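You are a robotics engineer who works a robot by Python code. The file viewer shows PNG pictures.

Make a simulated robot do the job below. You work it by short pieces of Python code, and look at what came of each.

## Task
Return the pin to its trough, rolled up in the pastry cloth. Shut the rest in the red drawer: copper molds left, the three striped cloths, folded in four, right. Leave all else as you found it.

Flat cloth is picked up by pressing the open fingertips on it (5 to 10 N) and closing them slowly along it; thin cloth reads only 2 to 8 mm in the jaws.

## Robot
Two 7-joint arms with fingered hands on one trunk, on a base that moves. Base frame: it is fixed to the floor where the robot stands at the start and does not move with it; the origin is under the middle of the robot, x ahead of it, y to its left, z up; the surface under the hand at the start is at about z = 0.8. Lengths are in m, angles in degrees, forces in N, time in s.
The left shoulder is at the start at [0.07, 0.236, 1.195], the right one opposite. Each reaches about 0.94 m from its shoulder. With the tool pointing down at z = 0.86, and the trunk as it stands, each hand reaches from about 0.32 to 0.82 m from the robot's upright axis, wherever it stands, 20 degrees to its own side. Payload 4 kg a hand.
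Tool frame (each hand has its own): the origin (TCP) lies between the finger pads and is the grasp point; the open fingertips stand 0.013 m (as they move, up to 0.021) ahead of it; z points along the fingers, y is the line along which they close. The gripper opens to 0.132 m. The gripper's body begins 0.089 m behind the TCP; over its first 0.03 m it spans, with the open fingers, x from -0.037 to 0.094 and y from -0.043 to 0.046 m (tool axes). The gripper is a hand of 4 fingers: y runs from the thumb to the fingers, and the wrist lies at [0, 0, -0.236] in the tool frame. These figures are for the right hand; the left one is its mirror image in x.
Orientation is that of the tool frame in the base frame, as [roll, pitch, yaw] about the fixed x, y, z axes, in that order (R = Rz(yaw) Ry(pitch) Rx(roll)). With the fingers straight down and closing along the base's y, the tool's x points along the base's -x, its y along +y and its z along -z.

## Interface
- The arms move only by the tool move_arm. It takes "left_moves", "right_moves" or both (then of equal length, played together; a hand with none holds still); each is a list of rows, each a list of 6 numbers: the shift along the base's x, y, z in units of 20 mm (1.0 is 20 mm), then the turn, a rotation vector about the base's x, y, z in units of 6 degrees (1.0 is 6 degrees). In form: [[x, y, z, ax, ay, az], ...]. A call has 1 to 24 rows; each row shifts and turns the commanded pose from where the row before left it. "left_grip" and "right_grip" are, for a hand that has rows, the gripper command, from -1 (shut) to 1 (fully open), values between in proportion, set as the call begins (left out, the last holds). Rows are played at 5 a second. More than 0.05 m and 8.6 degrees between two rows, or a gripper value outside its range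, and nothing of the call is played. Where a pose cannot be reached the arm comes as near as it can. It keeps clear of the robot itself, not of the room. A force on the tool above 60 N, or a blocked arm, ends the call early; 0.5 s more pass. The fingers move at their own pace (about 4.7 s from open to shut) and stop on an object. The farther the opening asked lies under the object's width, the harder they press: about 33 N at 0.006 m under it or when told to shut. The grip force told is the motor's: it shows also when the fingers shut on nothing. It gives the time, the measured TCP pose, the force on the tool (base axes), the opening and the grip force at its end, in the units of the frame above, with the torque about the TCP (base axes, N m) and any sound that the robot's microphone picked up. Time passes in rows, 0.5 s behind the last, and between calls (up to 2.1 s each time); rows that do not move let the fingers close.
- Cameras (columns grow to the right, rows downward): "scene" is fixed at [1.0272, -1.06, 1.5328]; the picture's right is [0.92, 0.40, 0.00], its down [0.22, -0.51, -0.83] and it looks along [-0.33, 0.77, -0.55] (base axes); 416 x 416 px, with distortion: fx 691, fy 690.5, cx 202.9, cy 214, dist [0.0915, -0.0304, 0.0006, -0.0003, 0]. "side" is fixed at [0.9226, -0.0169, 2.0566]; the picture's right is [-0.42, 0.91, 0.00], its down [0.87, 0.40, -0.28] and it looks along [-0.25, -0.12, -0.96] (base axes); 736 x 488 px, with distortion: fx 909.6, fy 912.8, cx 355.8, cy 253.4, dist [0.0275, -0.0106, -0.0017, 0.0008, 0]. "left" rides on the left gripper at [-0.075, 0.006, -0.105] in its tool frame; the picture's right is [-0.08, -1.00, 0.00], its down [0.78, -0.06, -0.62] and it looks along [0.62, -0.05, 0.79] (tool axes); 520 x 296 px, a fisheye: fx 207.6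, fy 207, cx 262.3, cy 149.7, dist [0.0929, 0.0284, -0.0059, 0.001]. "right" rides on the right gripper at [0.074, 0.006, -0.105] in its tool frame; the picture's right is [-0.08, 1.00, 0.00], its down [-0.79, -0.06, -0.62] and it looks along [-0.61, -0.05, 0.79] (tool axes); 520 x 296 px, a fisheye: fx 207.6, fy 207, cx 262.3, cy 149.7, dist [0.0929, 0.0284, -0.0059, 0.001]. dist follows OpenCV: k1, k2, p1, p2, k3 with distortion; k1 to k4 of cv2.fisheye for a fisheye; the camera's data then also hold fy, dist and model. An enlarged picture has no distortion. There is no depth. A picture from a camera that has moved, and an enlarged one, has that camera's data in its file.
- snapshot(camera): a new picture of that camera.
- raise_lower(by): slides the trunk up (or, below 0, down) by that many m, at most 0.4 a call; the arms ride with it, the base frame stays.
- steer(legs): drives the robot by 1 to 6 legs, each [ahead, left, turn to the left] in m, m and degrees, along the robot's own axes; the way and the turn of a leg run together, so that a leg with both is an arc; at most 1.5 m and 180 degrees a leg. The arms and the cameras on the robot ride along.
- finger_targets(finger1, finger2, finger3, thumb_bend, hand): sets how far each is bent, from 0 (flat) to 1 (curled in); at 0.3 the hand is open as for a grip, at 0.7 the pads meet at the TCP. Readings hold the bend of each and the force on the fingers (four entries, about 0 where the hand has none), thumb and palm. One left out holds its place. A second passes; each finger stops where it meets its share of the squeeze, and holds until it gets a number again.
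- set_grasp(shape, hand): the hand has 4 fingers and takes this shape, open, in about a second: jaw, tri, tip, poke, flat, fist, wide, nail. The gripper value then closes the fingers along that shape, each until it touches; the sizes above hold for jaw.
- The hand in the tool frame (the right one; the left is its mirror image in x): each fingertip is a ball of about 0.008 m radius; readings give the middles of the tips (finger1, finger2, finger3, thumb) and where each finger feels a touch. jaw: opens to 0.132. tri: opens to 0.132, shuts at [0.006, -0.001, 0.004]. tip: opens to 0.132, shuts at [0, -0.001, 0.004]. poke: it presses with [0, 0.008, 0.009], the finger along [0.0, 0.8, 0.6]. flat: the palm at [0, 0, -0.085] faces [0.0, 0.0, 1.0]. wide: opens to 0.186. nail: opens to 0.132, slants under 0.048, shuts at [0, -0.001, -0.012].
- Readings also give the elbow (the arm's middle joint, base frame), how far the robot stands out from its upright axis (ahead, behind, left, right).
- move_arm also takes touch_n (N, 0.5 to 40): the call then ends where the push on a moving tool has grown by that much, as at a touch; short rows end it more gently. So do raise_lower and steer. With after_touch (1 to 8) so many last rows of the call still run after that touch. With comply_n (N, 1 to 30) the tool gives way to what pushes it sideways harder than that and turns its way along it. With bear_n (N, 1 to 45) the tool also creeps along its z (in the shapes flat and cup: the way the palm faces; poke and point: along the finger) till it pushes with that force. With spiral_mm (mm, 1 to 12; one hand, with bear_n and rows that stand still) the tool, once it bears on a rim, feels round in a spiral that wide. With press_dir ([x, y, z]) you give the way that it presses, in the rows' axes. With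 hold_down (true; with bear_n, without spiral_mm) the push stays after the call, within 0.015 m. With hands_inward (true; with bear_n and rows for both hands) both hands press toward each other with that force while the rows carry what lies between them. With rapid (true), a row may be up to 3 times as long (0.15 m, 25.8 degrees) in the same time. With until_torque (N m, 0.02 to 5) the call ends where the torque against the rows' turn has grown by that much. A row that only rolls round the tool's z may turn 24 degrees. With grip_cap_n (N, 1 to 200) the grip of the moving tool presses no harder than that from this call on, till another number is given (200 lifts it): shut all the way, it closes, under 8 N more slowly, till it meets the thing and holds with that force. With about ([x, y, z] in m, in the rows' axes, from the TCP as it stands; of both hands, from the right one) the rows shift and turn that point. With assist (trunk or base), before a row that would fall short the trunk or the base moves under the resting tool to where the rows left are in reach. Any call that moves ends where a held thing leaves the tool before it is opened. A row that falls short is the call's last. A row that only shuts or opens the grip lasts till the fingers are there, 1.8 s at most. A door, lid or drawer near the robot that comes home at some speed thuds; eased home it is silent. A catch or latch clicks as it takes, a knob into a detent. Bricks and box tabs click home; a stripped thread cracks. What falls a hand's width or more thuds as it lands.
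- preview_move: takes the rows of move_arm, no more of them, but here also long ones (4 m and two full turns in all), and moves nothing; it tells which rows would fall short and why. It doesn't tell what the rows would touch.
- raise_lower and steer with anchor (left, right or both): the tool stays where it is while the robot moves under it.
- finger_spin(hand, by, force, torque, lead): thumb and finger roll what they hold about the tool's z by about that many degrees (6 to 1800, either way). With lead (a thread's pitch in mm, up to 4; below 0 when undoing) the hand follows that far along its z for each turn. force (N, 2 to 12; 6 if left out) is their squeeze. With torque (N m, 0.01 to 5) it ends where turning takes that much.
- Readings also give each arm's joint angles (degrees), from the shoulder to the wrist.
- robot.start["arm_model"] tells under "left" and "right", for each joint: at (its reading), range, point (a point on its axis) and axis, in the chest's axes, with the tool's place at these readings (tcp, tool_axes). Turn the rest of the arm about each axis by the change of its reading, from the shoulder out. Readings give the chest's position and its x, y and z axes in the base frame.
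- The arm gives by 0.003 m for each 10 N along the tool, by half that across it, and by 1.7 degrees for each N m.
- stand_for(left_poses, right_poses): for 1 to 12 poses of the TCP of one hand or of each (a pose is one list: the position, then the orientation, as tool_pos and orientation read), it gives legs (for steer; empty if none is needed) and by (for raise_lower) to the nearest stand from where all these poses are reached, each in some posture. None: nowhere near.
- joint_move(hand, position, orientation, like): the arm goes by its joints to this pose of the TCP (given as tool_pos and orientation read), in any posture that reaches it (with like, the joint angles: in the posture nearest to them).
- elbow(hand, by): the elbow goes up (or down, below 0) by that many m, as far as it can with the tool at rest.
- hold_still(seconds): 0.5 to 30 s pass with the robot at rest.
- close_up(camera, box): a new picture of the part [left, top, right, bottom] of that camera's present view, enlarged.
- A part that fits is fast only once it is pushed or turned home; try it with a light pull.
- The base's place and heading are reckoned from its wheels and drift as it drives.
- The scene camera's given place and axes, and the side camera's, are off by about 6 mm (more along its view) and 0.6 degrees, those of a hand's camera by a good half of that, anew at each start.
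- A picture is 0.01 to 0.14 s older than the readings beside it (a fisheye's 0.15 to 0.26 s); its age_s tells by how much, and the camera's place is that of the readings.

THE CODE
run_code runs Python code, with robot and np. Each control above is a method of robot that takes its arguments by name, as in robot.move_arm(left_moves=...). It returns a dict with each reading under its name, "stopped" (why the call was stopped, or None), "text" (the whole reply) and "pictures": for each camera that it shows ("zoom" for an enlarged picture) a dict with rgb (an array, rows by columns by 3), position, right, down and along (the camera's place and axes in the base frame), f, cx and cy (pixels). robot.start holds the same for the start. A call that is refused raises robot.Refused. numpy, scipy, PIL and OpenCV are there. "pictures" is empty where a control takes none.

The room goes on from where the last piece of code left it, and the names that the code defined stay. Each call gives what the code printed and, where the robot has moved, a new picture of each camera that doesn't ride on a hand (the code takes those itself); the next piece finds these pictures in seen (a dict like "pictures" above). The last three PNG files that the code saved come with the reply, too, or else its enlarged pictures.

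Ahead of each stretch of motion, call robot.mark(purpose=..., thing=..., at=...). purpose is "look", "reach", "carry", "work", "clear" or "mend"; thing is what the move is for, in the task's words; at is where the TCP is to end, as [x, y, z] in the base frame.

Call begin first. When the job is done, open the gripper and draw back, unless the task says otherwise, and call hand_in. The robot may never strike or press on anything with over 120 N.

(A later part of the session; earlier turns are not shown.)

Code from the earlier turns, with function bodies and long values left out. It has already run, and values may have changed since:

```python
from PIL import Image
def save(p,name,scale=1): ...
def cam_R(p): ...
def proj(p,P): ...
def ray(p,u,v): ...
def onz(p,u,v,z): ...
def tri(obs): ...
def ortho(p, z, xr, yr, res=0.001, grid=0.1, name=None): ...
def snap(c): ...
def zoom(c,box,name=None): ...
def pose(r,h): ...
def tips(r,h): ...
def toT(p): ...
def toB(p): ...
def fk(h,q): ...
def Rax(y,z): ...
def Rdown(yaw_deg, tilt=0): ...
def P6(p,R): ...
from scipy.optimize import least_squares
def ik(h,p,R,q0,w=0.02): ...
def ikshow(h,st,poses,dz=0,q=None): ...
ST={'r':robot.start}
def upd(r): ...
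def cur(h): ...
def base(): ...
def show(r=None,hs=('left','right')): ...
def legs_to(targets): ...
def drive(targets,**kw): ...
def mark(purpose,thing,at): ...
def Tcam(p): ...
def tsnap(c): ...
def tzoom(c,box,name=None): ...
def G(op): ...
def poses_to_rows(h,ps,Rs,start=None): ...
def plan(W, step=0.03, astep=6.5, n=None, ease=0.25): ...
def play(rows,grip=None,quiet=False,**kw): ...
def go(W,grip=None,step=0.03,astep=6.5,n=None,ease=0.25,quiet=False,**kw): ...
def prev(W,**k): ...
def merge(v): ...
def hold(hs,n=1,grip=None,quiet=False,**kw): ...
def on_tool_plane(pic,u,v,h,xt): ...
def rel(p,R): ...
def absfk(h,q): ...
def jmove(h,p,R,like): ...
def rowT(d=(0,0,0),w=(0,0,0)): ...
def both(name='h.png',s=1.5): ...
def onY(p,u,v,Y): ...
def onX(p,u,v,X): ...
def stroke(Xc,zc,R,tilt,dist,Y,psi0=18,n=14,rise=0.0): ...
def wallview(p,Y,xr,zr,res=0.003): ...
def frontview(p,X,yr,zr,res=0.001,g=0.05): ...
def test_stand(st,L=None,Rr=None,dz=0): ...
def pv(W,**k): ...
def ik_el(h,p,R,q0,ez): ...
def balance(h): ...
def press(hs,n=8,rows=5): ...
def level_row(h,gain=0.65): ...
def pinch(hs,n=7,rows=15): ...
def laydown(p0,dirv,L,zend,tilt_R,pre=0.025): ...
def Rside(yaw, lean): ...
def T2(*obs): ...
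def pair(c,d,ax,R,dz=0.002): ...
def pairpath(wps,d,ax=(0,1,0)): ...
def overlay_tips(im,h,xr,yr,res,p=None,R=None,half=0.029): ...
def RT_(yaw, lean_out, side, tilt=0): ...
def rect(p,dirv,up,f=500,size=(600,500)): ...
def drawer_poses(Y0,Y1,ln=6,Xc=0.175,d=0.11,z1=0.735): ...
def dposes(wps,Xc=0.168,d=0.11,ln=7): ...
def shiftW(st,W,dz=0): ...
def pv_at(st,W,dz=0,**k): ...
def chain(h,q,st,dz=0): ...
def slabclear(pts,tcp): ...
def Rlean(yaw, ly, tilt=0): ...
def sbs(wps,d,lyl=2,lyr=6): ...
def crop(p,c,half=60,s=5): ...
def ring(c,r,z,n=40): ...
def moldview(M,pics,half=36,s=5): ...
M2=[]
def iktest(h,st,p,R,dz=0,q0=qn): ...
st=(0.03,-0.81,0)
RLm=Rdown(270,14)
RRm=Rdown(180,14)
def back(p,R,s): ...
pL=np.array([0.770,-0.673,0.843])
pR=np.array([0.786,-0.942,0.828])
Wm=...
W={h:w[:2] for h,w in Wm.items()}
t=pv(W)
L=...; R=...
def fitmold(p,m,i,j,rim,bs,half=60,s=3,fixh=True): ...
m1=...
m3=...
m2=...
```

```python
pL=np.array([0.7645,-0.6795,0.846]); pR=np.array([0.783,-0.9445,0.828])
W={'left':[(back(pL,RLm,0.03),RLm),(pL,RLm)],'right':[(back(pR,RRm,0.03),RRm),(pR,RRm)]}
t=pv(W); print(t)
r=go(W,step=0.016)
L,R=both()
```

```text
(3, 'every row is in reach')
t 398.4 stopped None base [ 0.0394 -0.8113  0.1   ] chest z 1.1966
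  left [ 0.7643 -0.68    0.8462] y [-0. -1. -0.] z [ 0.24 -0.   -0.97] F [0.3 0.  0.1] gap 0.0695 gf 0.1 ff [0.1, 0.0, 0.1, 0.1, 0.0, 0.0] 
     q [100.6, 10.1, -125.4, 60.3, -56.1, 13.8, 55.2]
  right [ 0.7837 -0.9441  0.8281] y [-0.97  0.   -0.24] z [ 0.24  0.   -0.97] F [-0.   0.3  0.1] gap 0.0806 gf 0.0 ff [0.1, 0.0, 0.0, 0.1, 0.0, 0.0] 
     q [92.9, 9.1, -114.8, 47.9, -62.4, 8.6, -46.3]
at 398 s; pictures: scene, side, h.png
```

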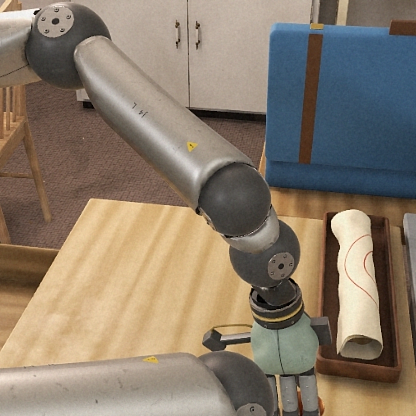

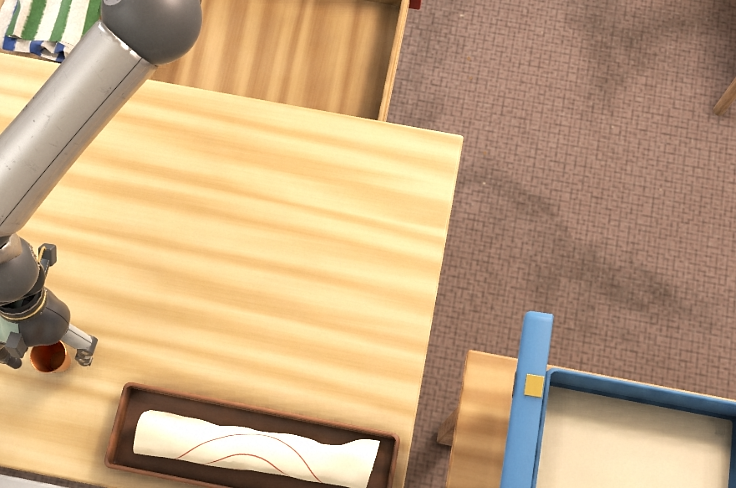

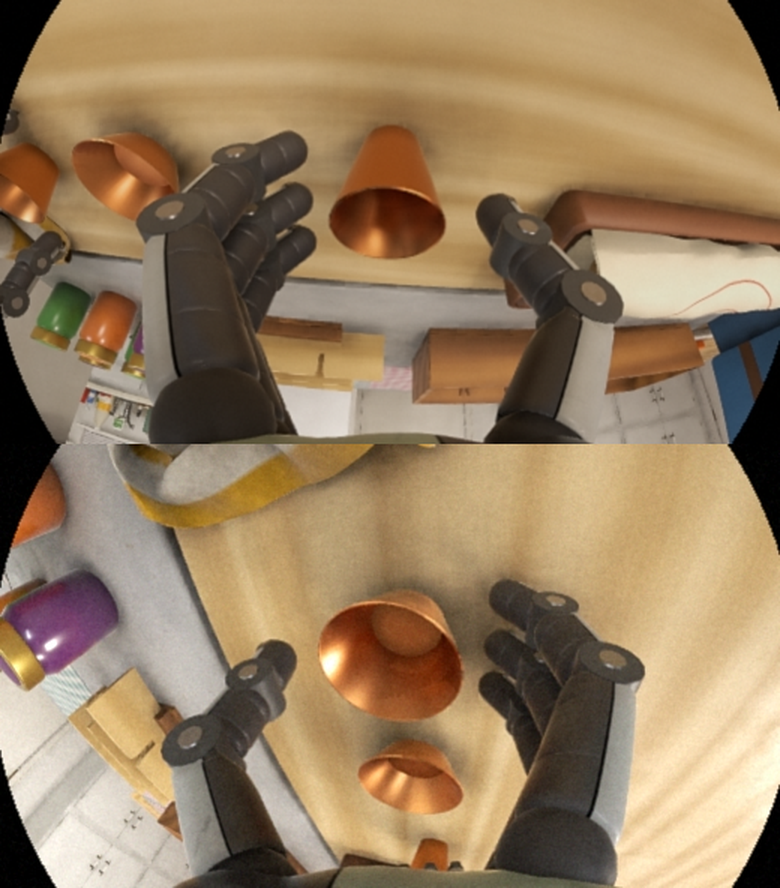

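```python
r=hold(('left','right'),n=7,grip={'left':G(0.028),'right':G(0.038)},grip_cap_n=8)
for h in ('left','right'): print(r[h+'_bend'],r[h+'_fingertips'])
L,R=both()
```

```text
t 401.0 stopped None base [ 0.0394 -0.8113  0.1   ] chest z 1.1966
  left [ 0.7646 -0.6799  0.8462] y [-0. -1. -0.] z [ 0.24 -0.   -0.97] F [0.4 0.1 0.1] gap 0.0353 gf 7.7 ff [0.0, 4.8, 1.7, 0.0, 6.6, 0.1] 
     q [100.6, 10.1, -125.4, 60.3, -56.1, 13.8, 55.2]
  right [ 0.7838 -0.9442  0.8276] y [-0.97  0.   -0.24] z [ 0.24  0.   -0.97] F [-0.1  0.4  0.2] gap 0.0403 gf 8.1 ff [1.3, 5.0, 0.1, 0.1, 6.0, 0.0] 
     q [92.9, 9.1, -114.8, 48.0, -62.4, 8.6, -46.3]
  >> left_touch: [-, [-0.0003, 0.0227, 0.0045], [0.0194, 0.0193, 0.0023], [0.0004, -0.0201, 0.003]]
  >> right_touch: [[0.0196, 0.0177, 0.0019], [-0.0002, 0.024, 0.0035], -, [0.0005, -0.0245, -0.0015]]
[0.62, 0.57, 0.6, 0.59] [[-0.0227, 0.0215, 0.0042], [0.0, 0.0293, 0.0059], [0.0231, 0.024, 0.0039], [-0.0002, -0.0277, 0.0025]]
[0.61, 0.57, 0.62, 0.57] [[0.023, 0.0226, 0.004], [-0.0005, 0.0295, 0.0047], [-0.0226, 0.0228, 0.0038], [-0.0001, -0.0316, 0.0033]]
at 401 s; pictures: scene, side, h.png
```

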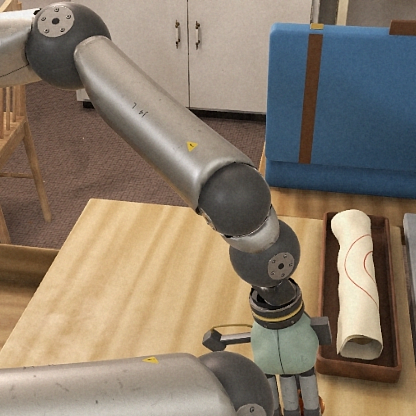

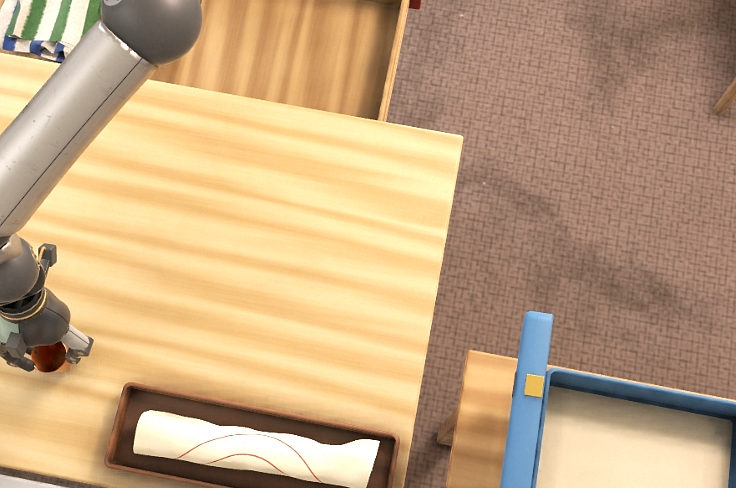

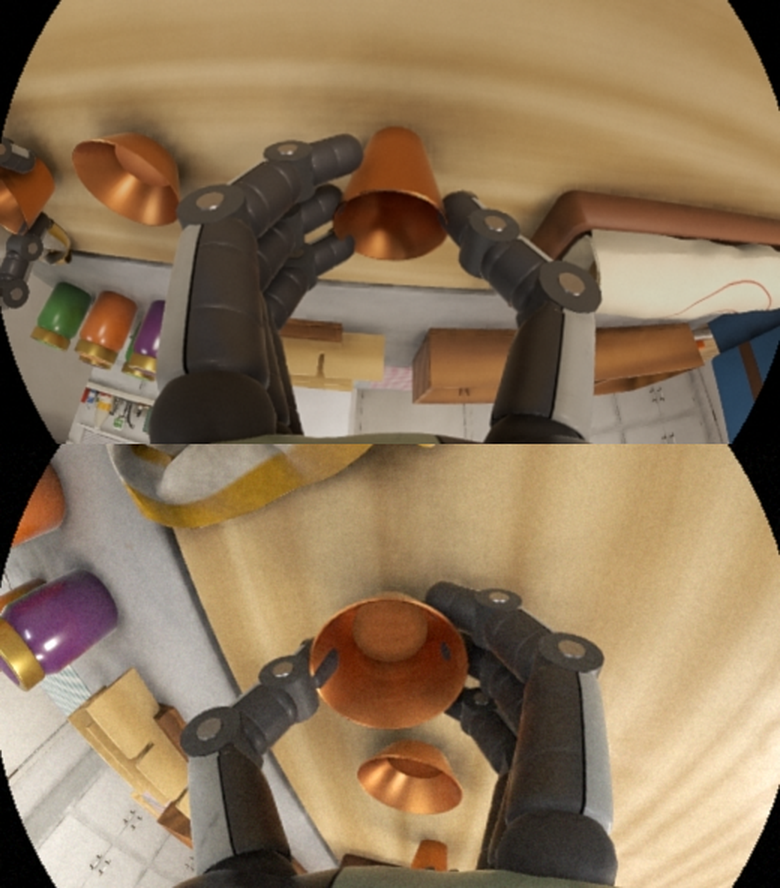

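```python
mark('carry','copper molds',(0.22,-0.41,0.727))
RRv=Rdown(180,1)
W={'left':[(pL+[-0.012,0,0.04],RLm),((0.52,-0.70,0.895),RLm)],'right':[(pR+[-0.012,0,0.045],RRm),((0.52,-0.905,0.88),RRv)]}
t=pv(W); print(t)
r=go(W,step=0.026)
if not r['stopped'] and r['left_finger_gap']>0.025 and r['right_finger_gap']>0.03:
    r=drive([(-0.255,-0.52,0)]); show()
L,R=both()
a=ortho(L,0.68,(0.0,0.40),(-0.8,-0.25),res=0.001,grid=0.05)
b=ortho(R,0.68,(0.0,0.40),(-0.8,-0.25),res=0.001,grid=0.05)
Image.fromarray(np.vstack([a,b])).resize((825,1200),Image.LANCZOS).save('o.png')
```

```text
(12, 'every row is in reach')
t 404.3 stopped None base [ 0.0394 -0.8113  0.1   ] chest z 1.1976
  left [ 0.5199 -0.6993  0.8964] y [ 0. -1. -0.] z [ 0.24  0.   -0.97] F [ 0.4  0.4 -0.6] gap 0.0353 gf 8.0 ff [0.1, 4.8, 1.7, 0.0, 6.5, 0.0] 
     q [113.9, 26.4, -117.5, 122.5, -65.8, -4.6, 92.9]
  right [ 0.5187 -0.9053  0.8813] y [-1.    0.   -0.02] z [ 0.02 -0.01 -1.  ] F [-0.2  0.3  0. ] gap 0.0403 gf 7.9 ff [1.3, 4.9, 0.0, 0.1, 5.9, 0.0] 
     q [108.2, 23.9, -113.8, 110.3, -69.4, 8.8, -5.1]
  >> left_touch: [-, [0.0003, 0.0234, 0.0051], [0.0189, 0.0204, 0.0017], [0.0007, -0.0195, 0.0035]]
  >> right_touch: [[0.0187, 0.0175, 0.0021], [0.0, 0.0234, 0.0038], -, [0.0008, -0.0242, -0.0007]]
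t 407.4 stopped None base [-0.2589 -0.512   0.2   ] chest z 1.1977
  left [ 0.2279 -0.4014  0.8956] y [ 0. -1. -0.] z [ 0.24  0.   -0.97] F [ 0.3  0.  -0.5] gap 0.0357 gf 7.7 ff [0.0, 5.6, 1.3, 0.0, 6.9, 0.0] 
     q [113.9, 26.4, -117.5, 122.5, -65.8, -4.5, 92.8]
  right [ 0.2276 -0.6073  0.8807] y [-1.   -0.   -0.02] z [ 0.02 -0.01 -1.  ] F [ 0.   0.  -0.3] gap 0.0403 gf 7.9 ff [1.2, 5.9, 0.0, 0.0, 6.7, 0.0] 
     q [108.2, 23.9, -113.8, 110.1, -69.4, 8.9, -5.2]
  >> left_touch: [-, [-0.0001, 0.022, 0.0033], [0.0191, 0.0193, 0.0023], [0.0002, -0.0206, 0.0029]]
  >> right_touch: [[0.0194, 0.0183, 0.0023], [-0.0006, 0.0242, 0.0029], -, [0.0019, -0.0254, -0.0018]]
at 407 s; pictures: scene, side, h.png, o.png
```

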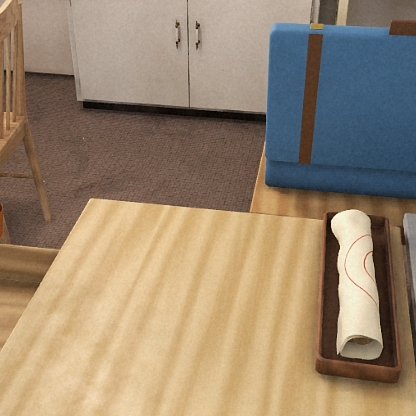

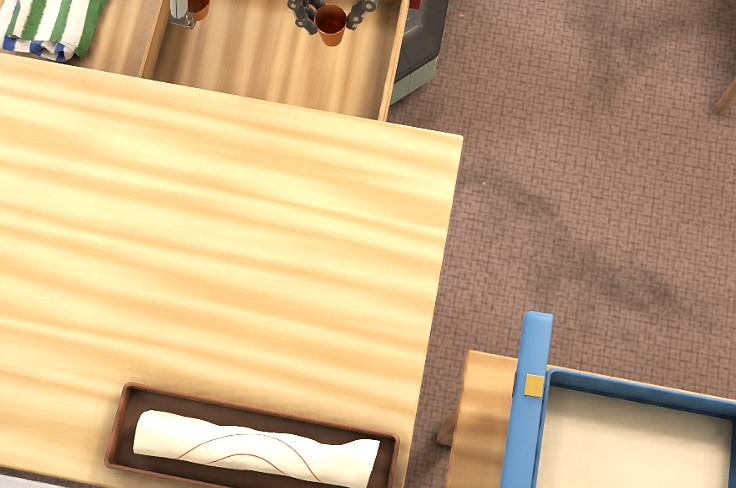

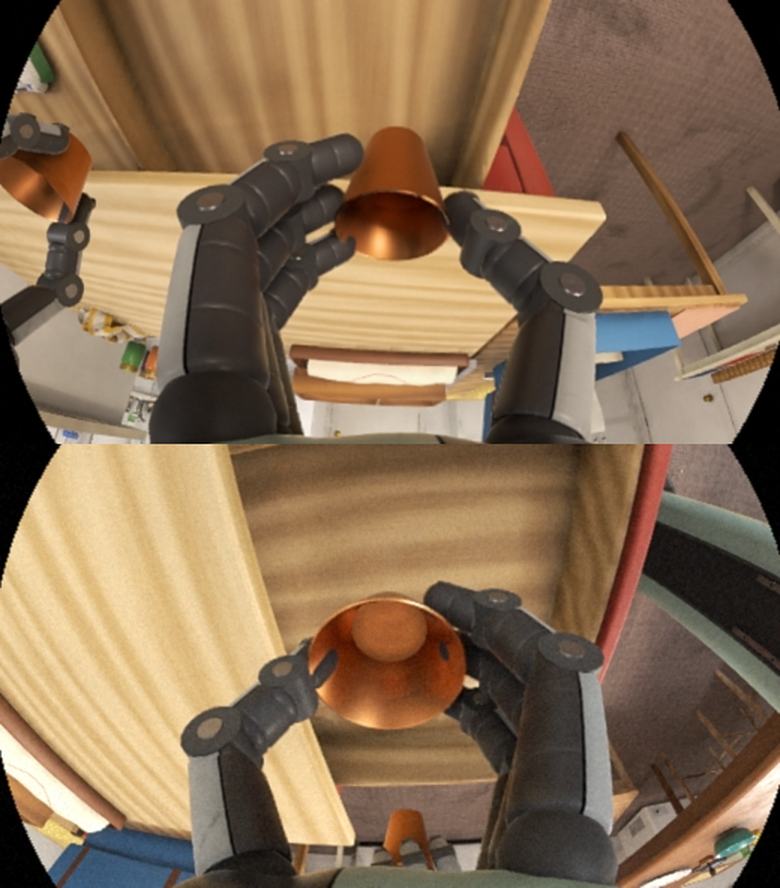

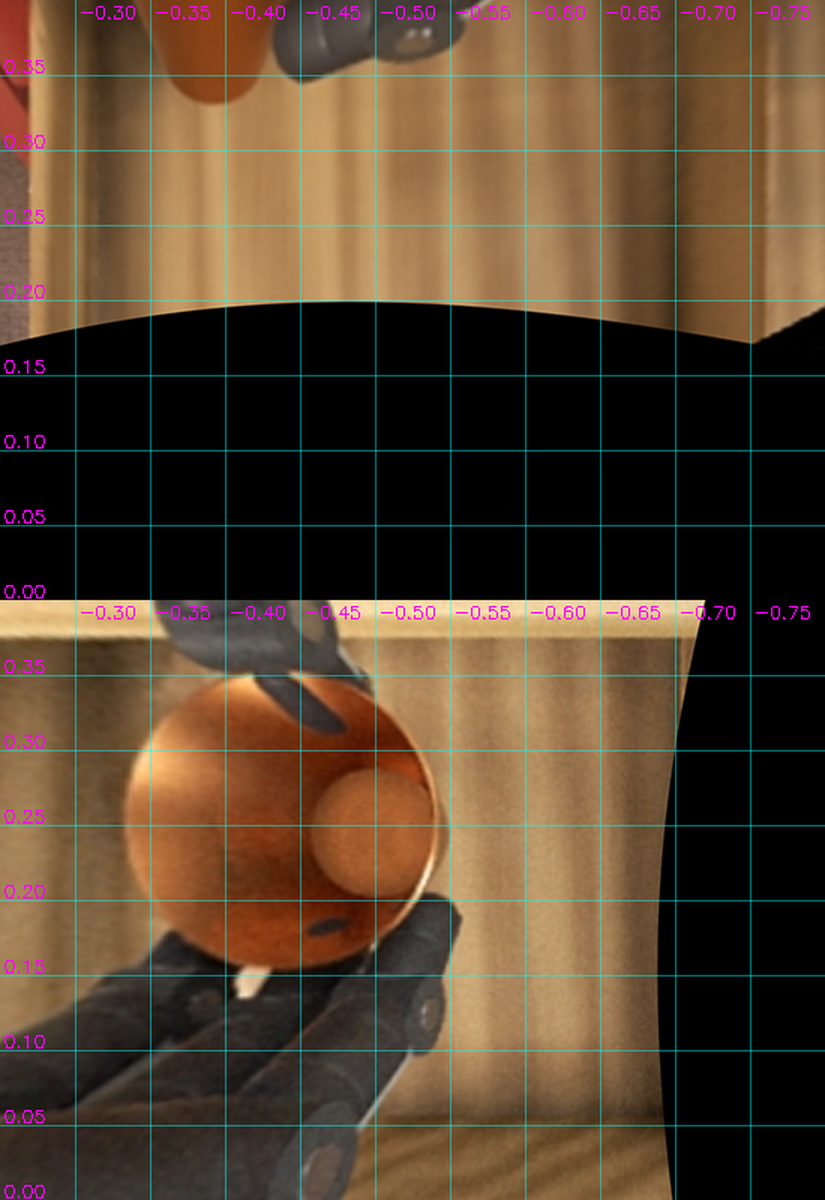

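```python
W={'left':[((0.213,-0.415,0.80),RLm),((0.21,-0.415,0.737),RLm)],'right':[((0.211,-0.61,0.78),RRv),((0.21,-0.61,0.715),RRv)]}
t=pv(W); print(t)
r=go(W,step=0.022)
r=play({h:[rowT()]*4 for h in ('left','right')},bear_n=1.8)
L,R=both()
```

```text
(7, 'every row is in reach')
t 410.2 stopped None base [-0.2588 -0.5121  0.2   ] chest z 1.1988
  left [ 0.2099 -0.4157  0.7371] y [ 0. -1. -0.] z [ 0.24  0.   -0.97] F [ 0.3  0.  -0.2] gap 0.0357 gf 8.0 ff [0.1, 5.5, 1.3, 0.1, 6.8, 0.0] 
     q [94.4, 19.5, -126.4, 112.8, -55.5, -23.0, 88.9]
  right [ 0.2097 -0.6103  0.7154] y [-1.   -0.   -0.02] z [ 0.02 -0.   -1.  ] F [0.1 0.4 0. ] gap 0.0403 gf 8.2 ff [1.2, 5.9, 0.0, 0.0, 6.6, 0.0] 
     q [90.4, 20.2, -123.0, 101.7, -57.5, -7.3, -10.1]
  >> left_touch: [-, [-0.0001, 0.0224, 0.0036], [0.0199, 0.0193, 0.0016], [0.0012, -0.0211, 0.0027]]
  >> right_touch: [[0.0193, 0.0179, 0.0026], [-0.0005, 0.0236, 0.0033], -, [0.0012, -0.0252, -0.0025]]
t 411.3 stopped None base [-0.2588 -0.5121  0.2   ] chest z 1.1988
  left [ 0.2108 -0.4162  0.7351] y [ 0. -1. -0.] z [ 0.24  0.   -0.97] F [ 0.2  0.1 -0.1] gap 0.0357 gf 8.2 ff [0.0, 5.6, 1.2, 0.1, 6.8, 0.0] 
     q [94.2, 19.4, -126.5, 112.4, -55.4, -23.0, 88.6]
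  right [ 0.2095 -0.6105  0.7129] y [-1.   -0.   -0.02] z [ 0.02 -0.   -1.  ] F [-0.1  0.3 -0.4] gap 0.0403 gf 8.4 ff [1.3, 5.8, 0.1, 0.0, 6.6, 0.1] 
     q [90.1, 20.2, -123.1, 101.5, -57.3, -7.5, -10.3]
  >> left_touch: [-, [-0.0002, 0.0218, 0.0043], [0.0192, 0.0191, 0.0021], [0.0008, -0.0207, 0.0029]]
  >> right_touch: [[0.0188, 0.0188, 0.0027], [-0.0003, 0.0244, 0.0033], -, [0.0011, -0.0249, -0.0021]]
at 411 s; pictures: scene, side, h.png
```

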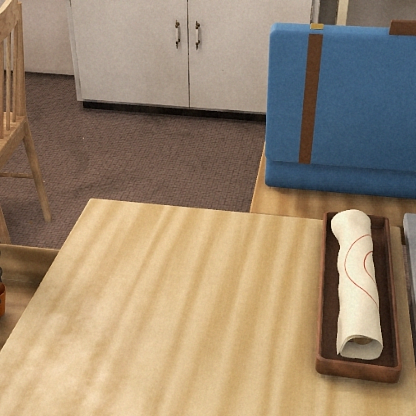

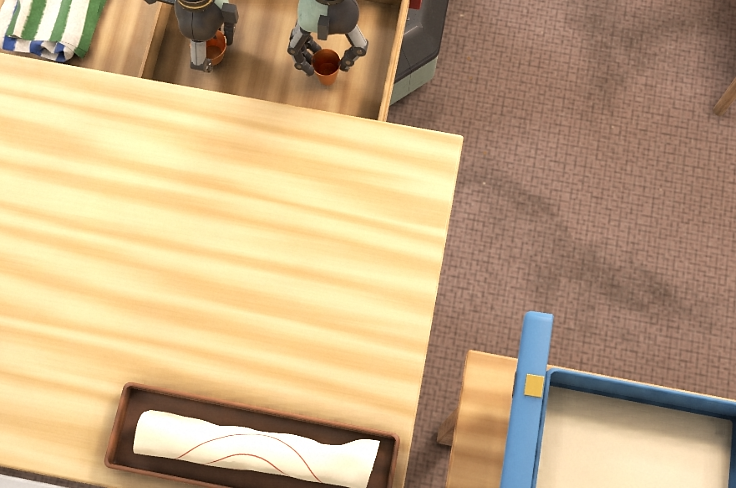

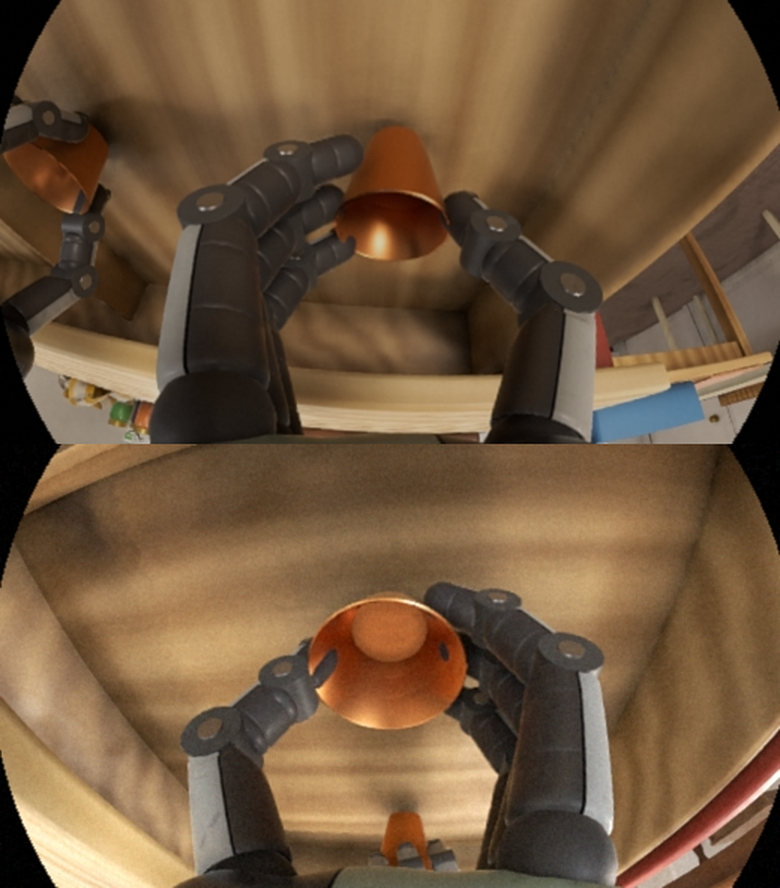

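```python
r=play({h:[rowT((0,0,-0.003))]*8 for h in ('left','right')},touch_n=2)
print(r['text'][:300])
```

```text
t 412.8 stopped stopped in row 5 (left hand): the force on the tool changed by as much as was asked; the commanded pose now lies on the row's line, as far along as the tool got base [-0.2588 -0.5121  0.2   ] chest z 1.1988
  left [ 0.2108 -0.4166  0.7264] y [ 0. -1. -0.] z [ 0.24  0.   -0.97] F [ 0.2 -0.   0.1] gap 0.0361 gf 8.0 ff [0.1, 5.9, 1.3, 0.0, 7.2, 0.0] 
     q [93.0, 19.2, -126.8, 111.4, -54.7, -23.7, 87.9]
  right [ 0.209  -0.6099  0.704 ] y [-1.   -0.   -0.02] z [ 0.02 -0.   -1.  ] F [-0.1  0.3 -0.4] gap 0.0403 gf 8.1 ff [1.0, 5.8, 0.0, 0.0, 6.3, 0.1] 
     q [89.1, 19.8, -123.3, 100.4, -56.7, -7.9, -10.9]
  >> left_touch: [-, [-0.0002, 0.0219, 0.0043], [0.0182, 0.0177, 0.0028], [0.0007, -0.021, 0.0024]]
  >> right_touch: [[0.0189, 0.0162, 0.002], [-0.0006, 0.023, 0.0039], -, [-0.0002, -0.0254, -0.0011]]
time: 412.8
left_tool_pos: [0.3016, -0.3564, 0.7264]
left_orientation: [-180.0, -13.9, 13.4]
left_contact_force: [0.2, 0.0, 0.1]
left_moment: [-0.03, 0.03, 0.0]
left_finger_gap: 0.0361
left_gripper_force: 8.0
left_shape: jaw
left_bend: [0.62, 0.58, 0.61, 0.59]
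left_finger forces: [0.1, 5.9, 1.3, 0.0
at 413 s; pictures: scene, side
```

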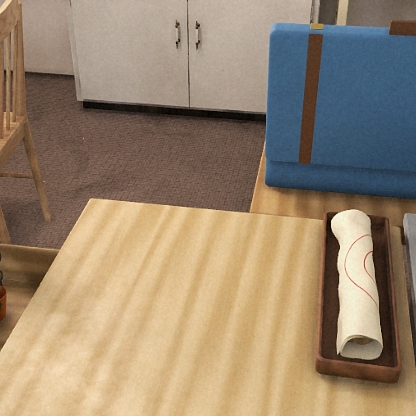

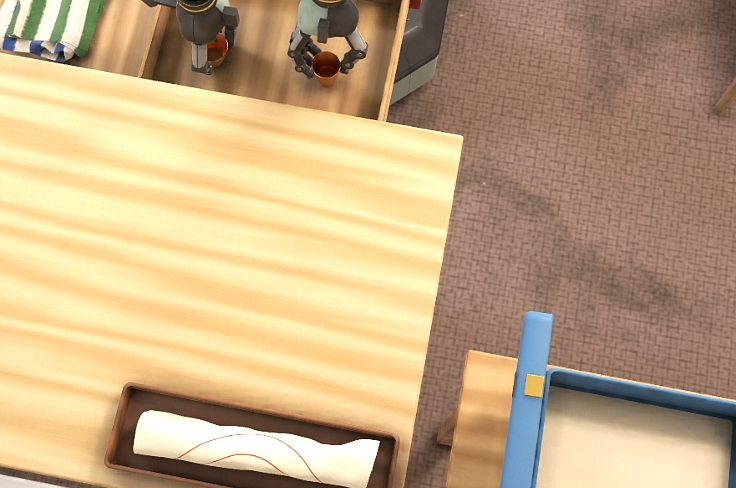

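```python
r=play({'left':[rowT()]*6,'right':[rowT((0,0,-0.001))]+[rowT()]*5},grip={'left':G(0.066),'right':G(0.08)})
mark('clear','copper molds',(0.22,-0.43,0.90))
pl,_=cur('left'); pr,_=cur('right')
RLl=Rdown(270,8)
W={'left':[(pl+[-0.008,0,0.05],RLm),((0.24,-0.43,0.90),RLl)],'right':[(pr+[0,0,0.055],RRv),((0.24,-0.66,0.90),RRv)]}
print(pv(W)); r=go(W,step=0.026)
L,R=both()
st=(0.055,-0.93)
for tl in (4,6,8,10): print(tl,iktest('left',st,(0.785,-0.83,0.816),Rdown(270,tl)))
for yaw in (330,360):
  for X in (0.2,0.23):
    for z in (0.70,0.86): print(yaw,X,z,iktest('left',st,(X,-0.515,z),Rdown(yaw,0),q0=[95,50,-120,125,-55,-20,80]))
```

```text
t 414.3 stopped None base [-0.2588 -0.5121  0.2   ] chest z 1.1988
  left [ 0.2108 -0.4165  0.7264] y [ 0. -1. -0.] z [ 0.24  0.   -0.97] F [0.2 0.1 0.3] gap 0.0654 gf 0.0 ff [0.0, 0.0, 0.1, 0.1, 0.0, 0.1] 
     q [93.0, 19.2, -126.8, 111.4, -54.7, -23.7, 87.9]
  right [ 0.2088 -0.6102  0.7032] y [-1.   -0.   -0.02] z [ 0.02 -0.   -1.  ] F [ 0.   0.2 -0.1] gap 0.0779 gf 0.0 ff [0.0, 0.0, 0.0, 0.1, 0.0, 0.0] 
     q [89.0, 19.8, -123.4, 100.4, -56.7, -8.0, -10.9]
(8, 'every row is in reach')
t 416.9 stopped None base [-0.2588 -0.5121  0.2   ] chest z 1.1984
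  left [ 0.2394 -0.4301  0.9   ] y [-0. -1. -0.] z [ 0.14  0.   -0.99] F [0.4 0.  0.1] gap 0.0654 gf 0.0 ff [0.1, 0.1, 0.0, 0.0, 0.0, 0.1] 
     q [111.4, 22.2, -113.8, 113.3, -68.1, 3.9, 89.0]
  right [ 0.2413 -0.6605  0.9003] y [-1.    0.   -0.02] z [ 0.02  0.   -1.  ] F [0.1 0.4 0.1] gap 0.0779 gf 0.1 ff [0.1, 0.0, 0.0, 0.0, 0.0, 0.0] 
     q [110.9, 31.9, -114.7, 111.0, -71.0, 10.7, -12.5]
4 (array([  89.4855,  -10.7191, -147.    ,   22.0522,  -55.3827,   47.5927,   50.8314]), np.float64(1.2), np.float64(0.2), np.float64(0.0))
6 (array([  91.3282,   -7.8968, -140.2836,   27.8074,  -56.8185,   39.4543,   49.9716]), np.float64(0.0), np.float64(0.0), np.float64(6.7))
8 (array([  90.6793,   -4.9591, -128.6168,   29.5723,  -62.4404,   28.0004,   44.0071]), np.float64(0.0), np.float64(0.0), np.float64(18.0))
10 (array([  90.1632,   -1.1868, -119.0254,   34.0725,  -64.9255,   17.396 ,   41.6457]), np.float64(0.0), np.float64(0.0), np.float64(19.1))
330 0.2 0.7 (array([  75.8702,  107.0149, -130.9563,  135.2037,  -43.1807,  -31.7506,   72.5806]), np.float64(0.0), np.float64(0.0), np.float64(8.8))
330 0.2 0.86 (array([ 88.5859, 123.5817, -98.8413, 144.    , -84.    ,  -2.5327,  79.9701]), np.float64(36.0), np.float64(5.1), np.float64(0.0))
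330 0.23 0.7 (array([  79.1699,  102.3581, -129.8942,  133.4028,  -47.5032,  -30.0318,   78.3057]), np.float64(0.0), np.float64(0.0), np.float64(10.6))
330 0.23 0.86 (array([ 87.0972, 116.0707, -96.6053, 144.    , -84.    ,  -2.7283,  87.5144]), np.float64(27.8), np.float64(3.9), np.float64(0.0))
360 0.2 0.7 (array([  77.281 ,  107.3986, -131.9406,  135.1896,  -43.7638,  -31.8302,  102.4384]), np.float64(0.0), np.float64(0.0), np.float64(8.8))
360 0.2 0.86 (array([ 88.588 , 123.583 , -98.8447, 144.    , -84.    ,  -2.5323, 109.9684]), np.float64(36.0), np.float64(5.1), np.float64(0.0))
360 0.23 0.7 (array([  80.2708,  102.5676, -130.7624,  133.3946,  -47.8302,  -30.0878,  108.2245]), np.float64(0.0), np.float64(0.0), np.float64(10.6))
360 0.23 0.86 (array([ 87.0995, 116.0704, -96.609 , 144.    , -84.    ,  -2.7278, 117.5142]), np.float64(27.8), np.float64(3.9), np.float64(0.0))
at 417 s; pictures: scene, side, h.png
```

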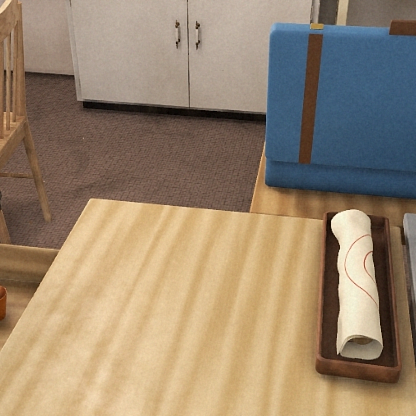

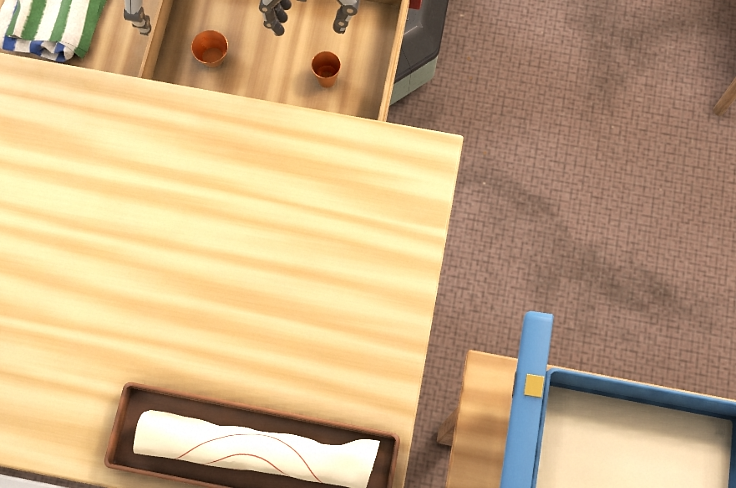

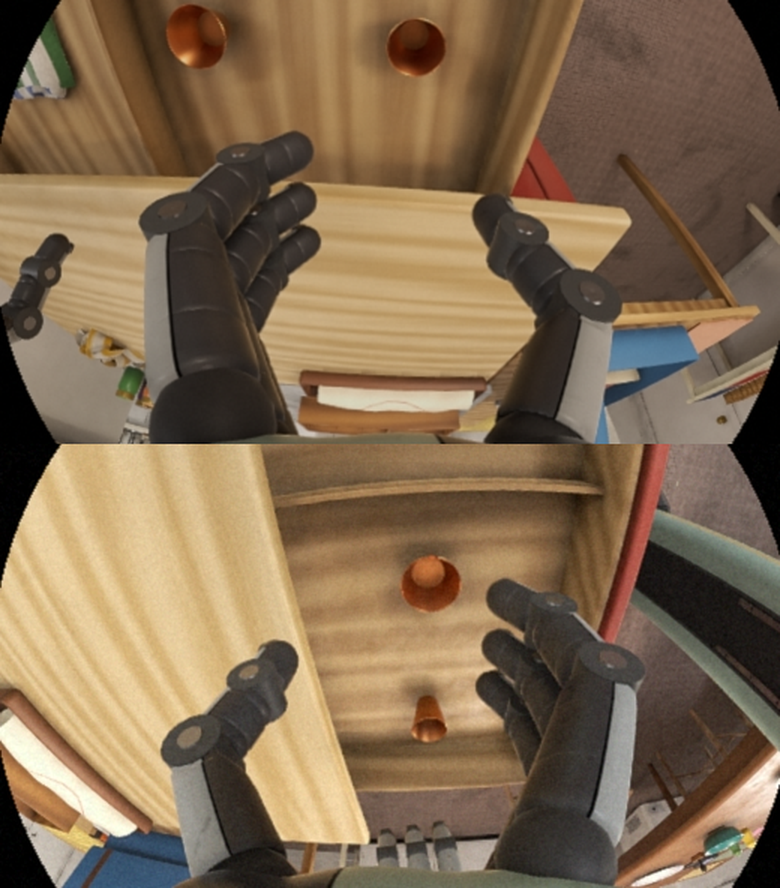

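```python
q0=ST['r']['right_joint angles']
for st in [(0.05,-0.60),(0.05,-0.55),(0.05,-0.5),(0.065,-0.53)]:
  for dz in (0,-0.06):
    print(st,dz,[(tl,)+iktest('right',st,(0.785,-0.83,0.816),Rdown(180,tl),dz,q0)[1:] for tl in (2,4,6,8)])
for st in [(0.05,-0.58,0)]:
  for tl in (4,6,8):
    Rl_=Rdown(180,tl)
    print(tl,pv_at(st,{'right':[((0.775,-0.83,0.88),Rdown(180,tl+3)),((0.785,-0.83,0.816),Rl_),((0.775,-0.83,0.85),Rl_),((0.5,-0.65,0.87),Rl_)]}))
```

```text
(0.05, -0.6) 0 [(2, np.float64(1.4), np.float64(0.3), np.float64(0.0)), (4, np.float64(0.0), np.float64(0.0), np.float64(0.0)), (6, np.float64(0.0), np.float64(0.0), np.float64(11.2)), (8, np.float64(0.0), np.float64(0.0), np.float64(6.3))]
(0.05, -0.6) -0.06 [(2, np.float64(0.2), np.float64(0.0), np.float64(0.0)), (4, np.float64(0.1), np.float64(0.0), np.float64(1.2)), (6, np.float64(0.0), np.float64(0.0), np.float64(8.8)), (8, np.float64(0.0), np.float64(0.0), np.float64(12.1))]
(0.05, -0.55) 0 [(2, np.float64(2.0), np.float64(0.4), np.float64(0.0)), (4, np.float64(0.0), np.float64(0.0), np.float64(0.0)), (6, np.float64(0.0), np.float64(0.0), np.float64(2.1)), (8, np.float64(0.1), np.float64(0.0), np.float64(12.8))]
(0.05, -0.55) -0.06 [(2, np.float64(0.9), np.float64(0.2), np.float64(0.0)), (4, np.float64(0.0), np.float64(0.0), np.float64(0.0)), (6, np.float64(0.1), np.float64(0.0), np.float64(3.9)), (8, np.float64(0.0), np.float64(0.0), np.float64(7.0))]
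(0.05, -0.5) 0 [(2, np.float64(4.5), np.float64(0.9), np.float64(0.0)), (4, np.float64(0.1), np.float64(0.0), np.float64(0.0)), (6, np.float64(0.1), np.float64(0.0), np.float64(2.4)), (8, np.float64(0.1), np.float64(0.0), np.float64(7.7))]
(0.05, -0.5) -0.06 [(2, np.float64(3.4), np.float64(0.7), np.float64(0.0)), (4, np.float64(0.1), np.float64(0.0), np.float64(0.0)), (6, np.float64(0.1), np.float64(0.0), np.float64(4.0)), (8, np.float64(0.1), np.float64(0.0), np.float64(6.8))]
(0.065, -0.53) 0 [(2, np.float64(0.0), np.float64(0.0), np.float64(0.0)), (4, np.float64(0.1), np.float64(0.0), np.float64(8.4)), (6, np.float64(0.1), np.float64(0.0), np.float64(13.2)), (8, np.float64(0.0), np.float64(0.0), np.float64(9.1))]
(0.065, -0.53) -0.06 [(2, np.float64(0.0), np.float64(0.0), np.float64(0.0)), (4, np.float64(0.1), np.float64(0.0), np.float64(6.5)), (6, np.float64(0.0), np.float64(0.0), np.float64(9.0)), (8, np.float64(0.0), np.float64(0.0), np.float64(9.5))]
4 (26, 'every row is in reach')
6 (26, 'every row is in reach')
8 (26, 'every row is in reach')
at 417 s; pictures: scene, side
```

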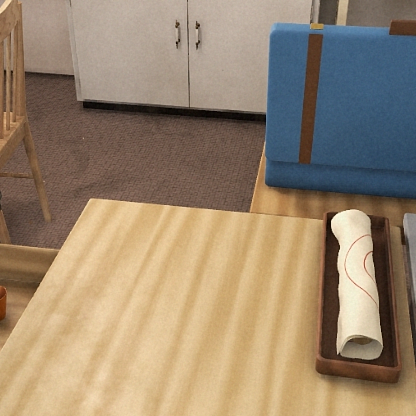

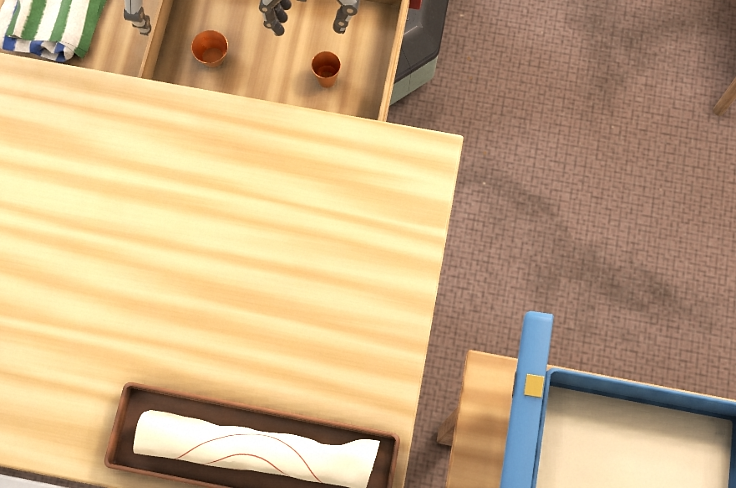

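```python
st=(0.042,-0.59,0)
Rl_=Rdown(270,6)
pM=np.array([0.784,-0.83,0.8165])
W={'right':[((0.66,-0.80,0.895),Rdown(225,6)),(back(pM,Rl_,0.055),Rl_)]}
t=pv_at((0.05,-0.59,0),{'right':W['right']+[(pM,Rl_),(pM+[-0.012,0,0.04],Rl_),((0.43,-0.62,0.875),Rdown(270,3))]}); print(t)
if 'every' in t[1]:
    mark('reach','low copper mold',pM)
    r=drive([st]); show()
    t=pv(W); print(t)
    r=go(W,grip={'right':G(0.098)})
    L,R=both()
    moldview([tuple(m2)],[(R,L)],half=60,s=4)
```

```text
(36, 'every row is in reach')
t 419.7 stopped None base [ 0.042  -0.5858 -0.2   ] chest z 1.1981
  left [ 0.5372 -0.5109  0.8992] y [-0.01 -1.   -0.  ] z [ 0.14  0.   -0.99] F [ 0.2 -0.1  0.2] gap 0.0654 gf 0.1 ff [0.1, 0.0, 0.0, 0.0, 0.0, 0.0] 
     q [111.4, 22.2, -113.9, 113.2, -68.1, 3.8, 88.9]
  right [ 0.5366 -0.7414  0.8994] y [-1.    0.01 -0.02] z [ 0.02  0.   -1.  ] F [0.  0.5 0.3] gap 0.0779 gf 0.1 ff [0.1, 0.0, 0.1, 0.1, 0.0, 0.0] 
     q [110.9, 31.8, -114.7, 110.9, -71.0, 10.7, -12.5]
(17, 'every row is in reach')
t 424.0 stopped None base [ 0.042  -0.5858 -0.2   ] chest z 1.1983
  right [ 0.7781 -0.8294  0.8711] y [ 0.   -1.   -0.01] z [ 0.1   0.01 -0.99] F [-0.   0.3  0.1] gap 0.0965 gf 0.0 ff [0.1, 0.1, 0.1, 0.1, 0.0, 0.0] 
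     q [100.1, 11.7, -131.2, 42.8, -62.7, 31.6, -142.7]
at 424 s; pictures: scene, side, h.png, m.png
```

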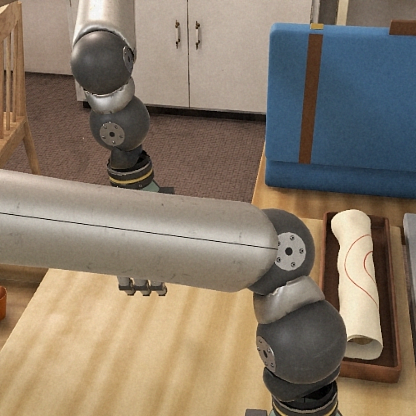

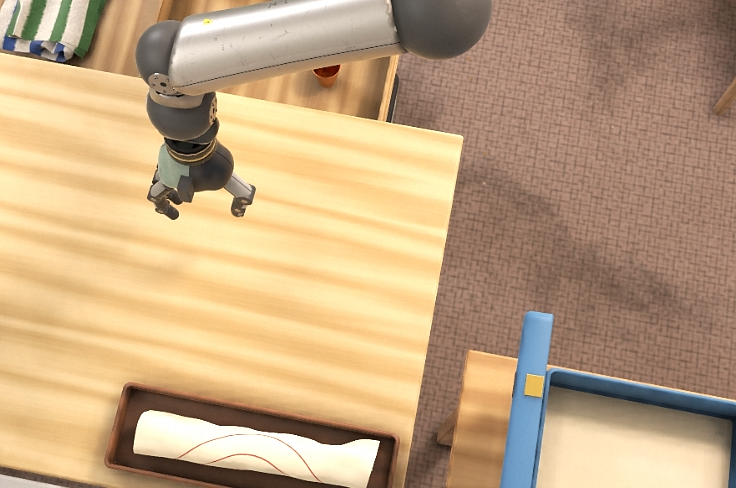

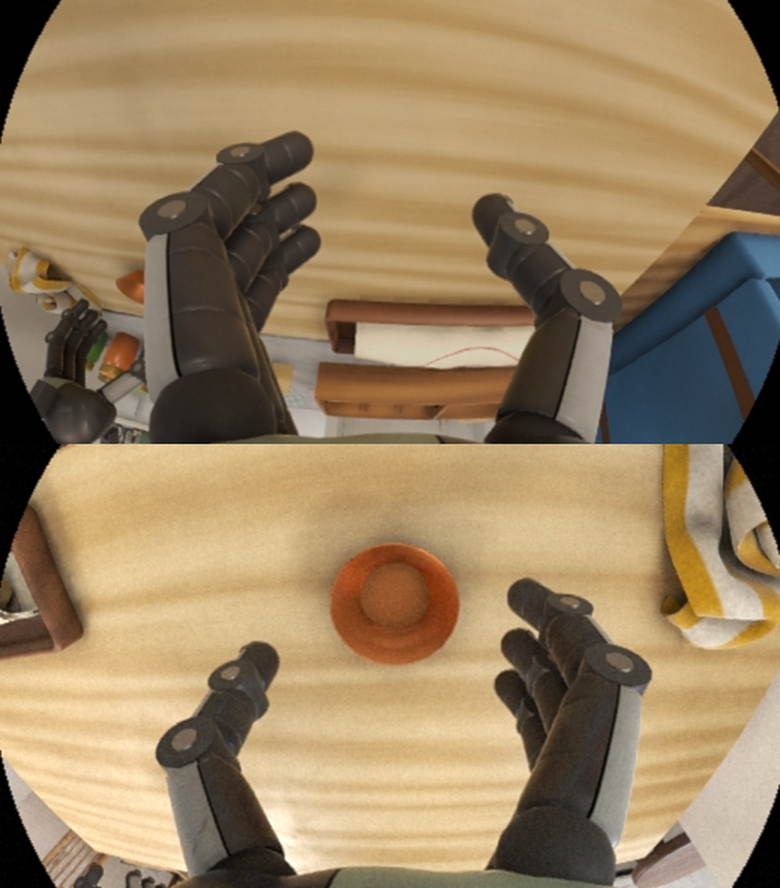

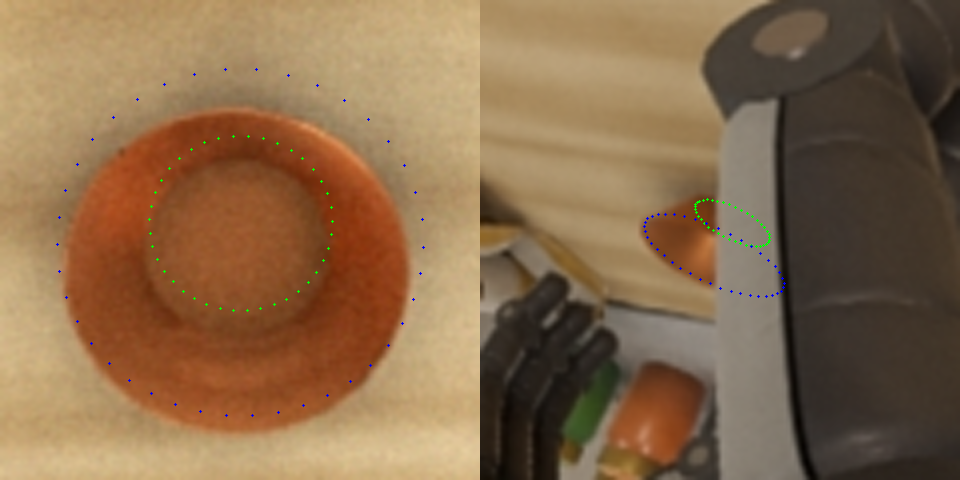

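```python
m2b=fitmold(R,tuple(m2),0,0,[(235,107),(330,135),(395,210),(410,280),(360,385),(240,433),(115,380),(64,270),(95,175),(160,122)],[(240,158),(330,240),(145,245),(240,332)],half=60,s=4); print(m2b)
R33=R
pM=np.array([m2b[0]+0.0005,m2b[1],0.817])
r=go({'right':[(pM,Rl_)]},step=0.014)
r=hold(('right',),n=7,grip={'right':G(0.05)},grip_cap_n=5)
print(r['right_bend'],r['right_fingertips'])
L,R=both()
```

```text
[ 0.7798 -0.8288  0.0212  0.036   0.0213]
t 425.4 stopped None base [ 0.042  -0.5858 -0.2   ] chest z 1.1983
  right [ 0.78   -0.8293  0.8171] y [-0. -1.  0.] z [ 0.11 -0.   -0.99] F [0.1 0.2 0. ] gap 0.0965 gf 0.1 ff [0.1, 0.0, 0.0, 0.0, 0.0, 0.0] 
     q [94.3, 10.1, -132.5, 38.9, -58.2, 30.3, -141.7]
t 428.0 stopped None base [ 0.042  -0.5858 -0.2   ] chest z 1.1983
  right [ 0.78   -0.8291  0.8173] y [-0. -1.  0.] z [ 0.11 -0.   -0.99] F [0.1 0.7 0. ] gap 0.0578 gf 5.0 ff [1.1, 2.9, 0.1, 0.1, 4.3, 0.0] 
     q [94.3, 10.1, -132.4, 39.0, -58.2, 30.2, -141.7]
  >> right_touch: [[0.0215, 0.0255, 0.0016], [0.0017, 0.03, 0.0034], -, [0.0008, -0.0368, -0.0057]]
[0.56, 0.53, 0.57, 0.5] [[0.0235, 0.0321, 0.0058], [-0.0004, 0.0349, 0.005], [-0.0233, 0.0301, 0.0049], [0.0001, -0.0424, 0.0029]]
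at 428 s; pictures: scene, side, h.png
```

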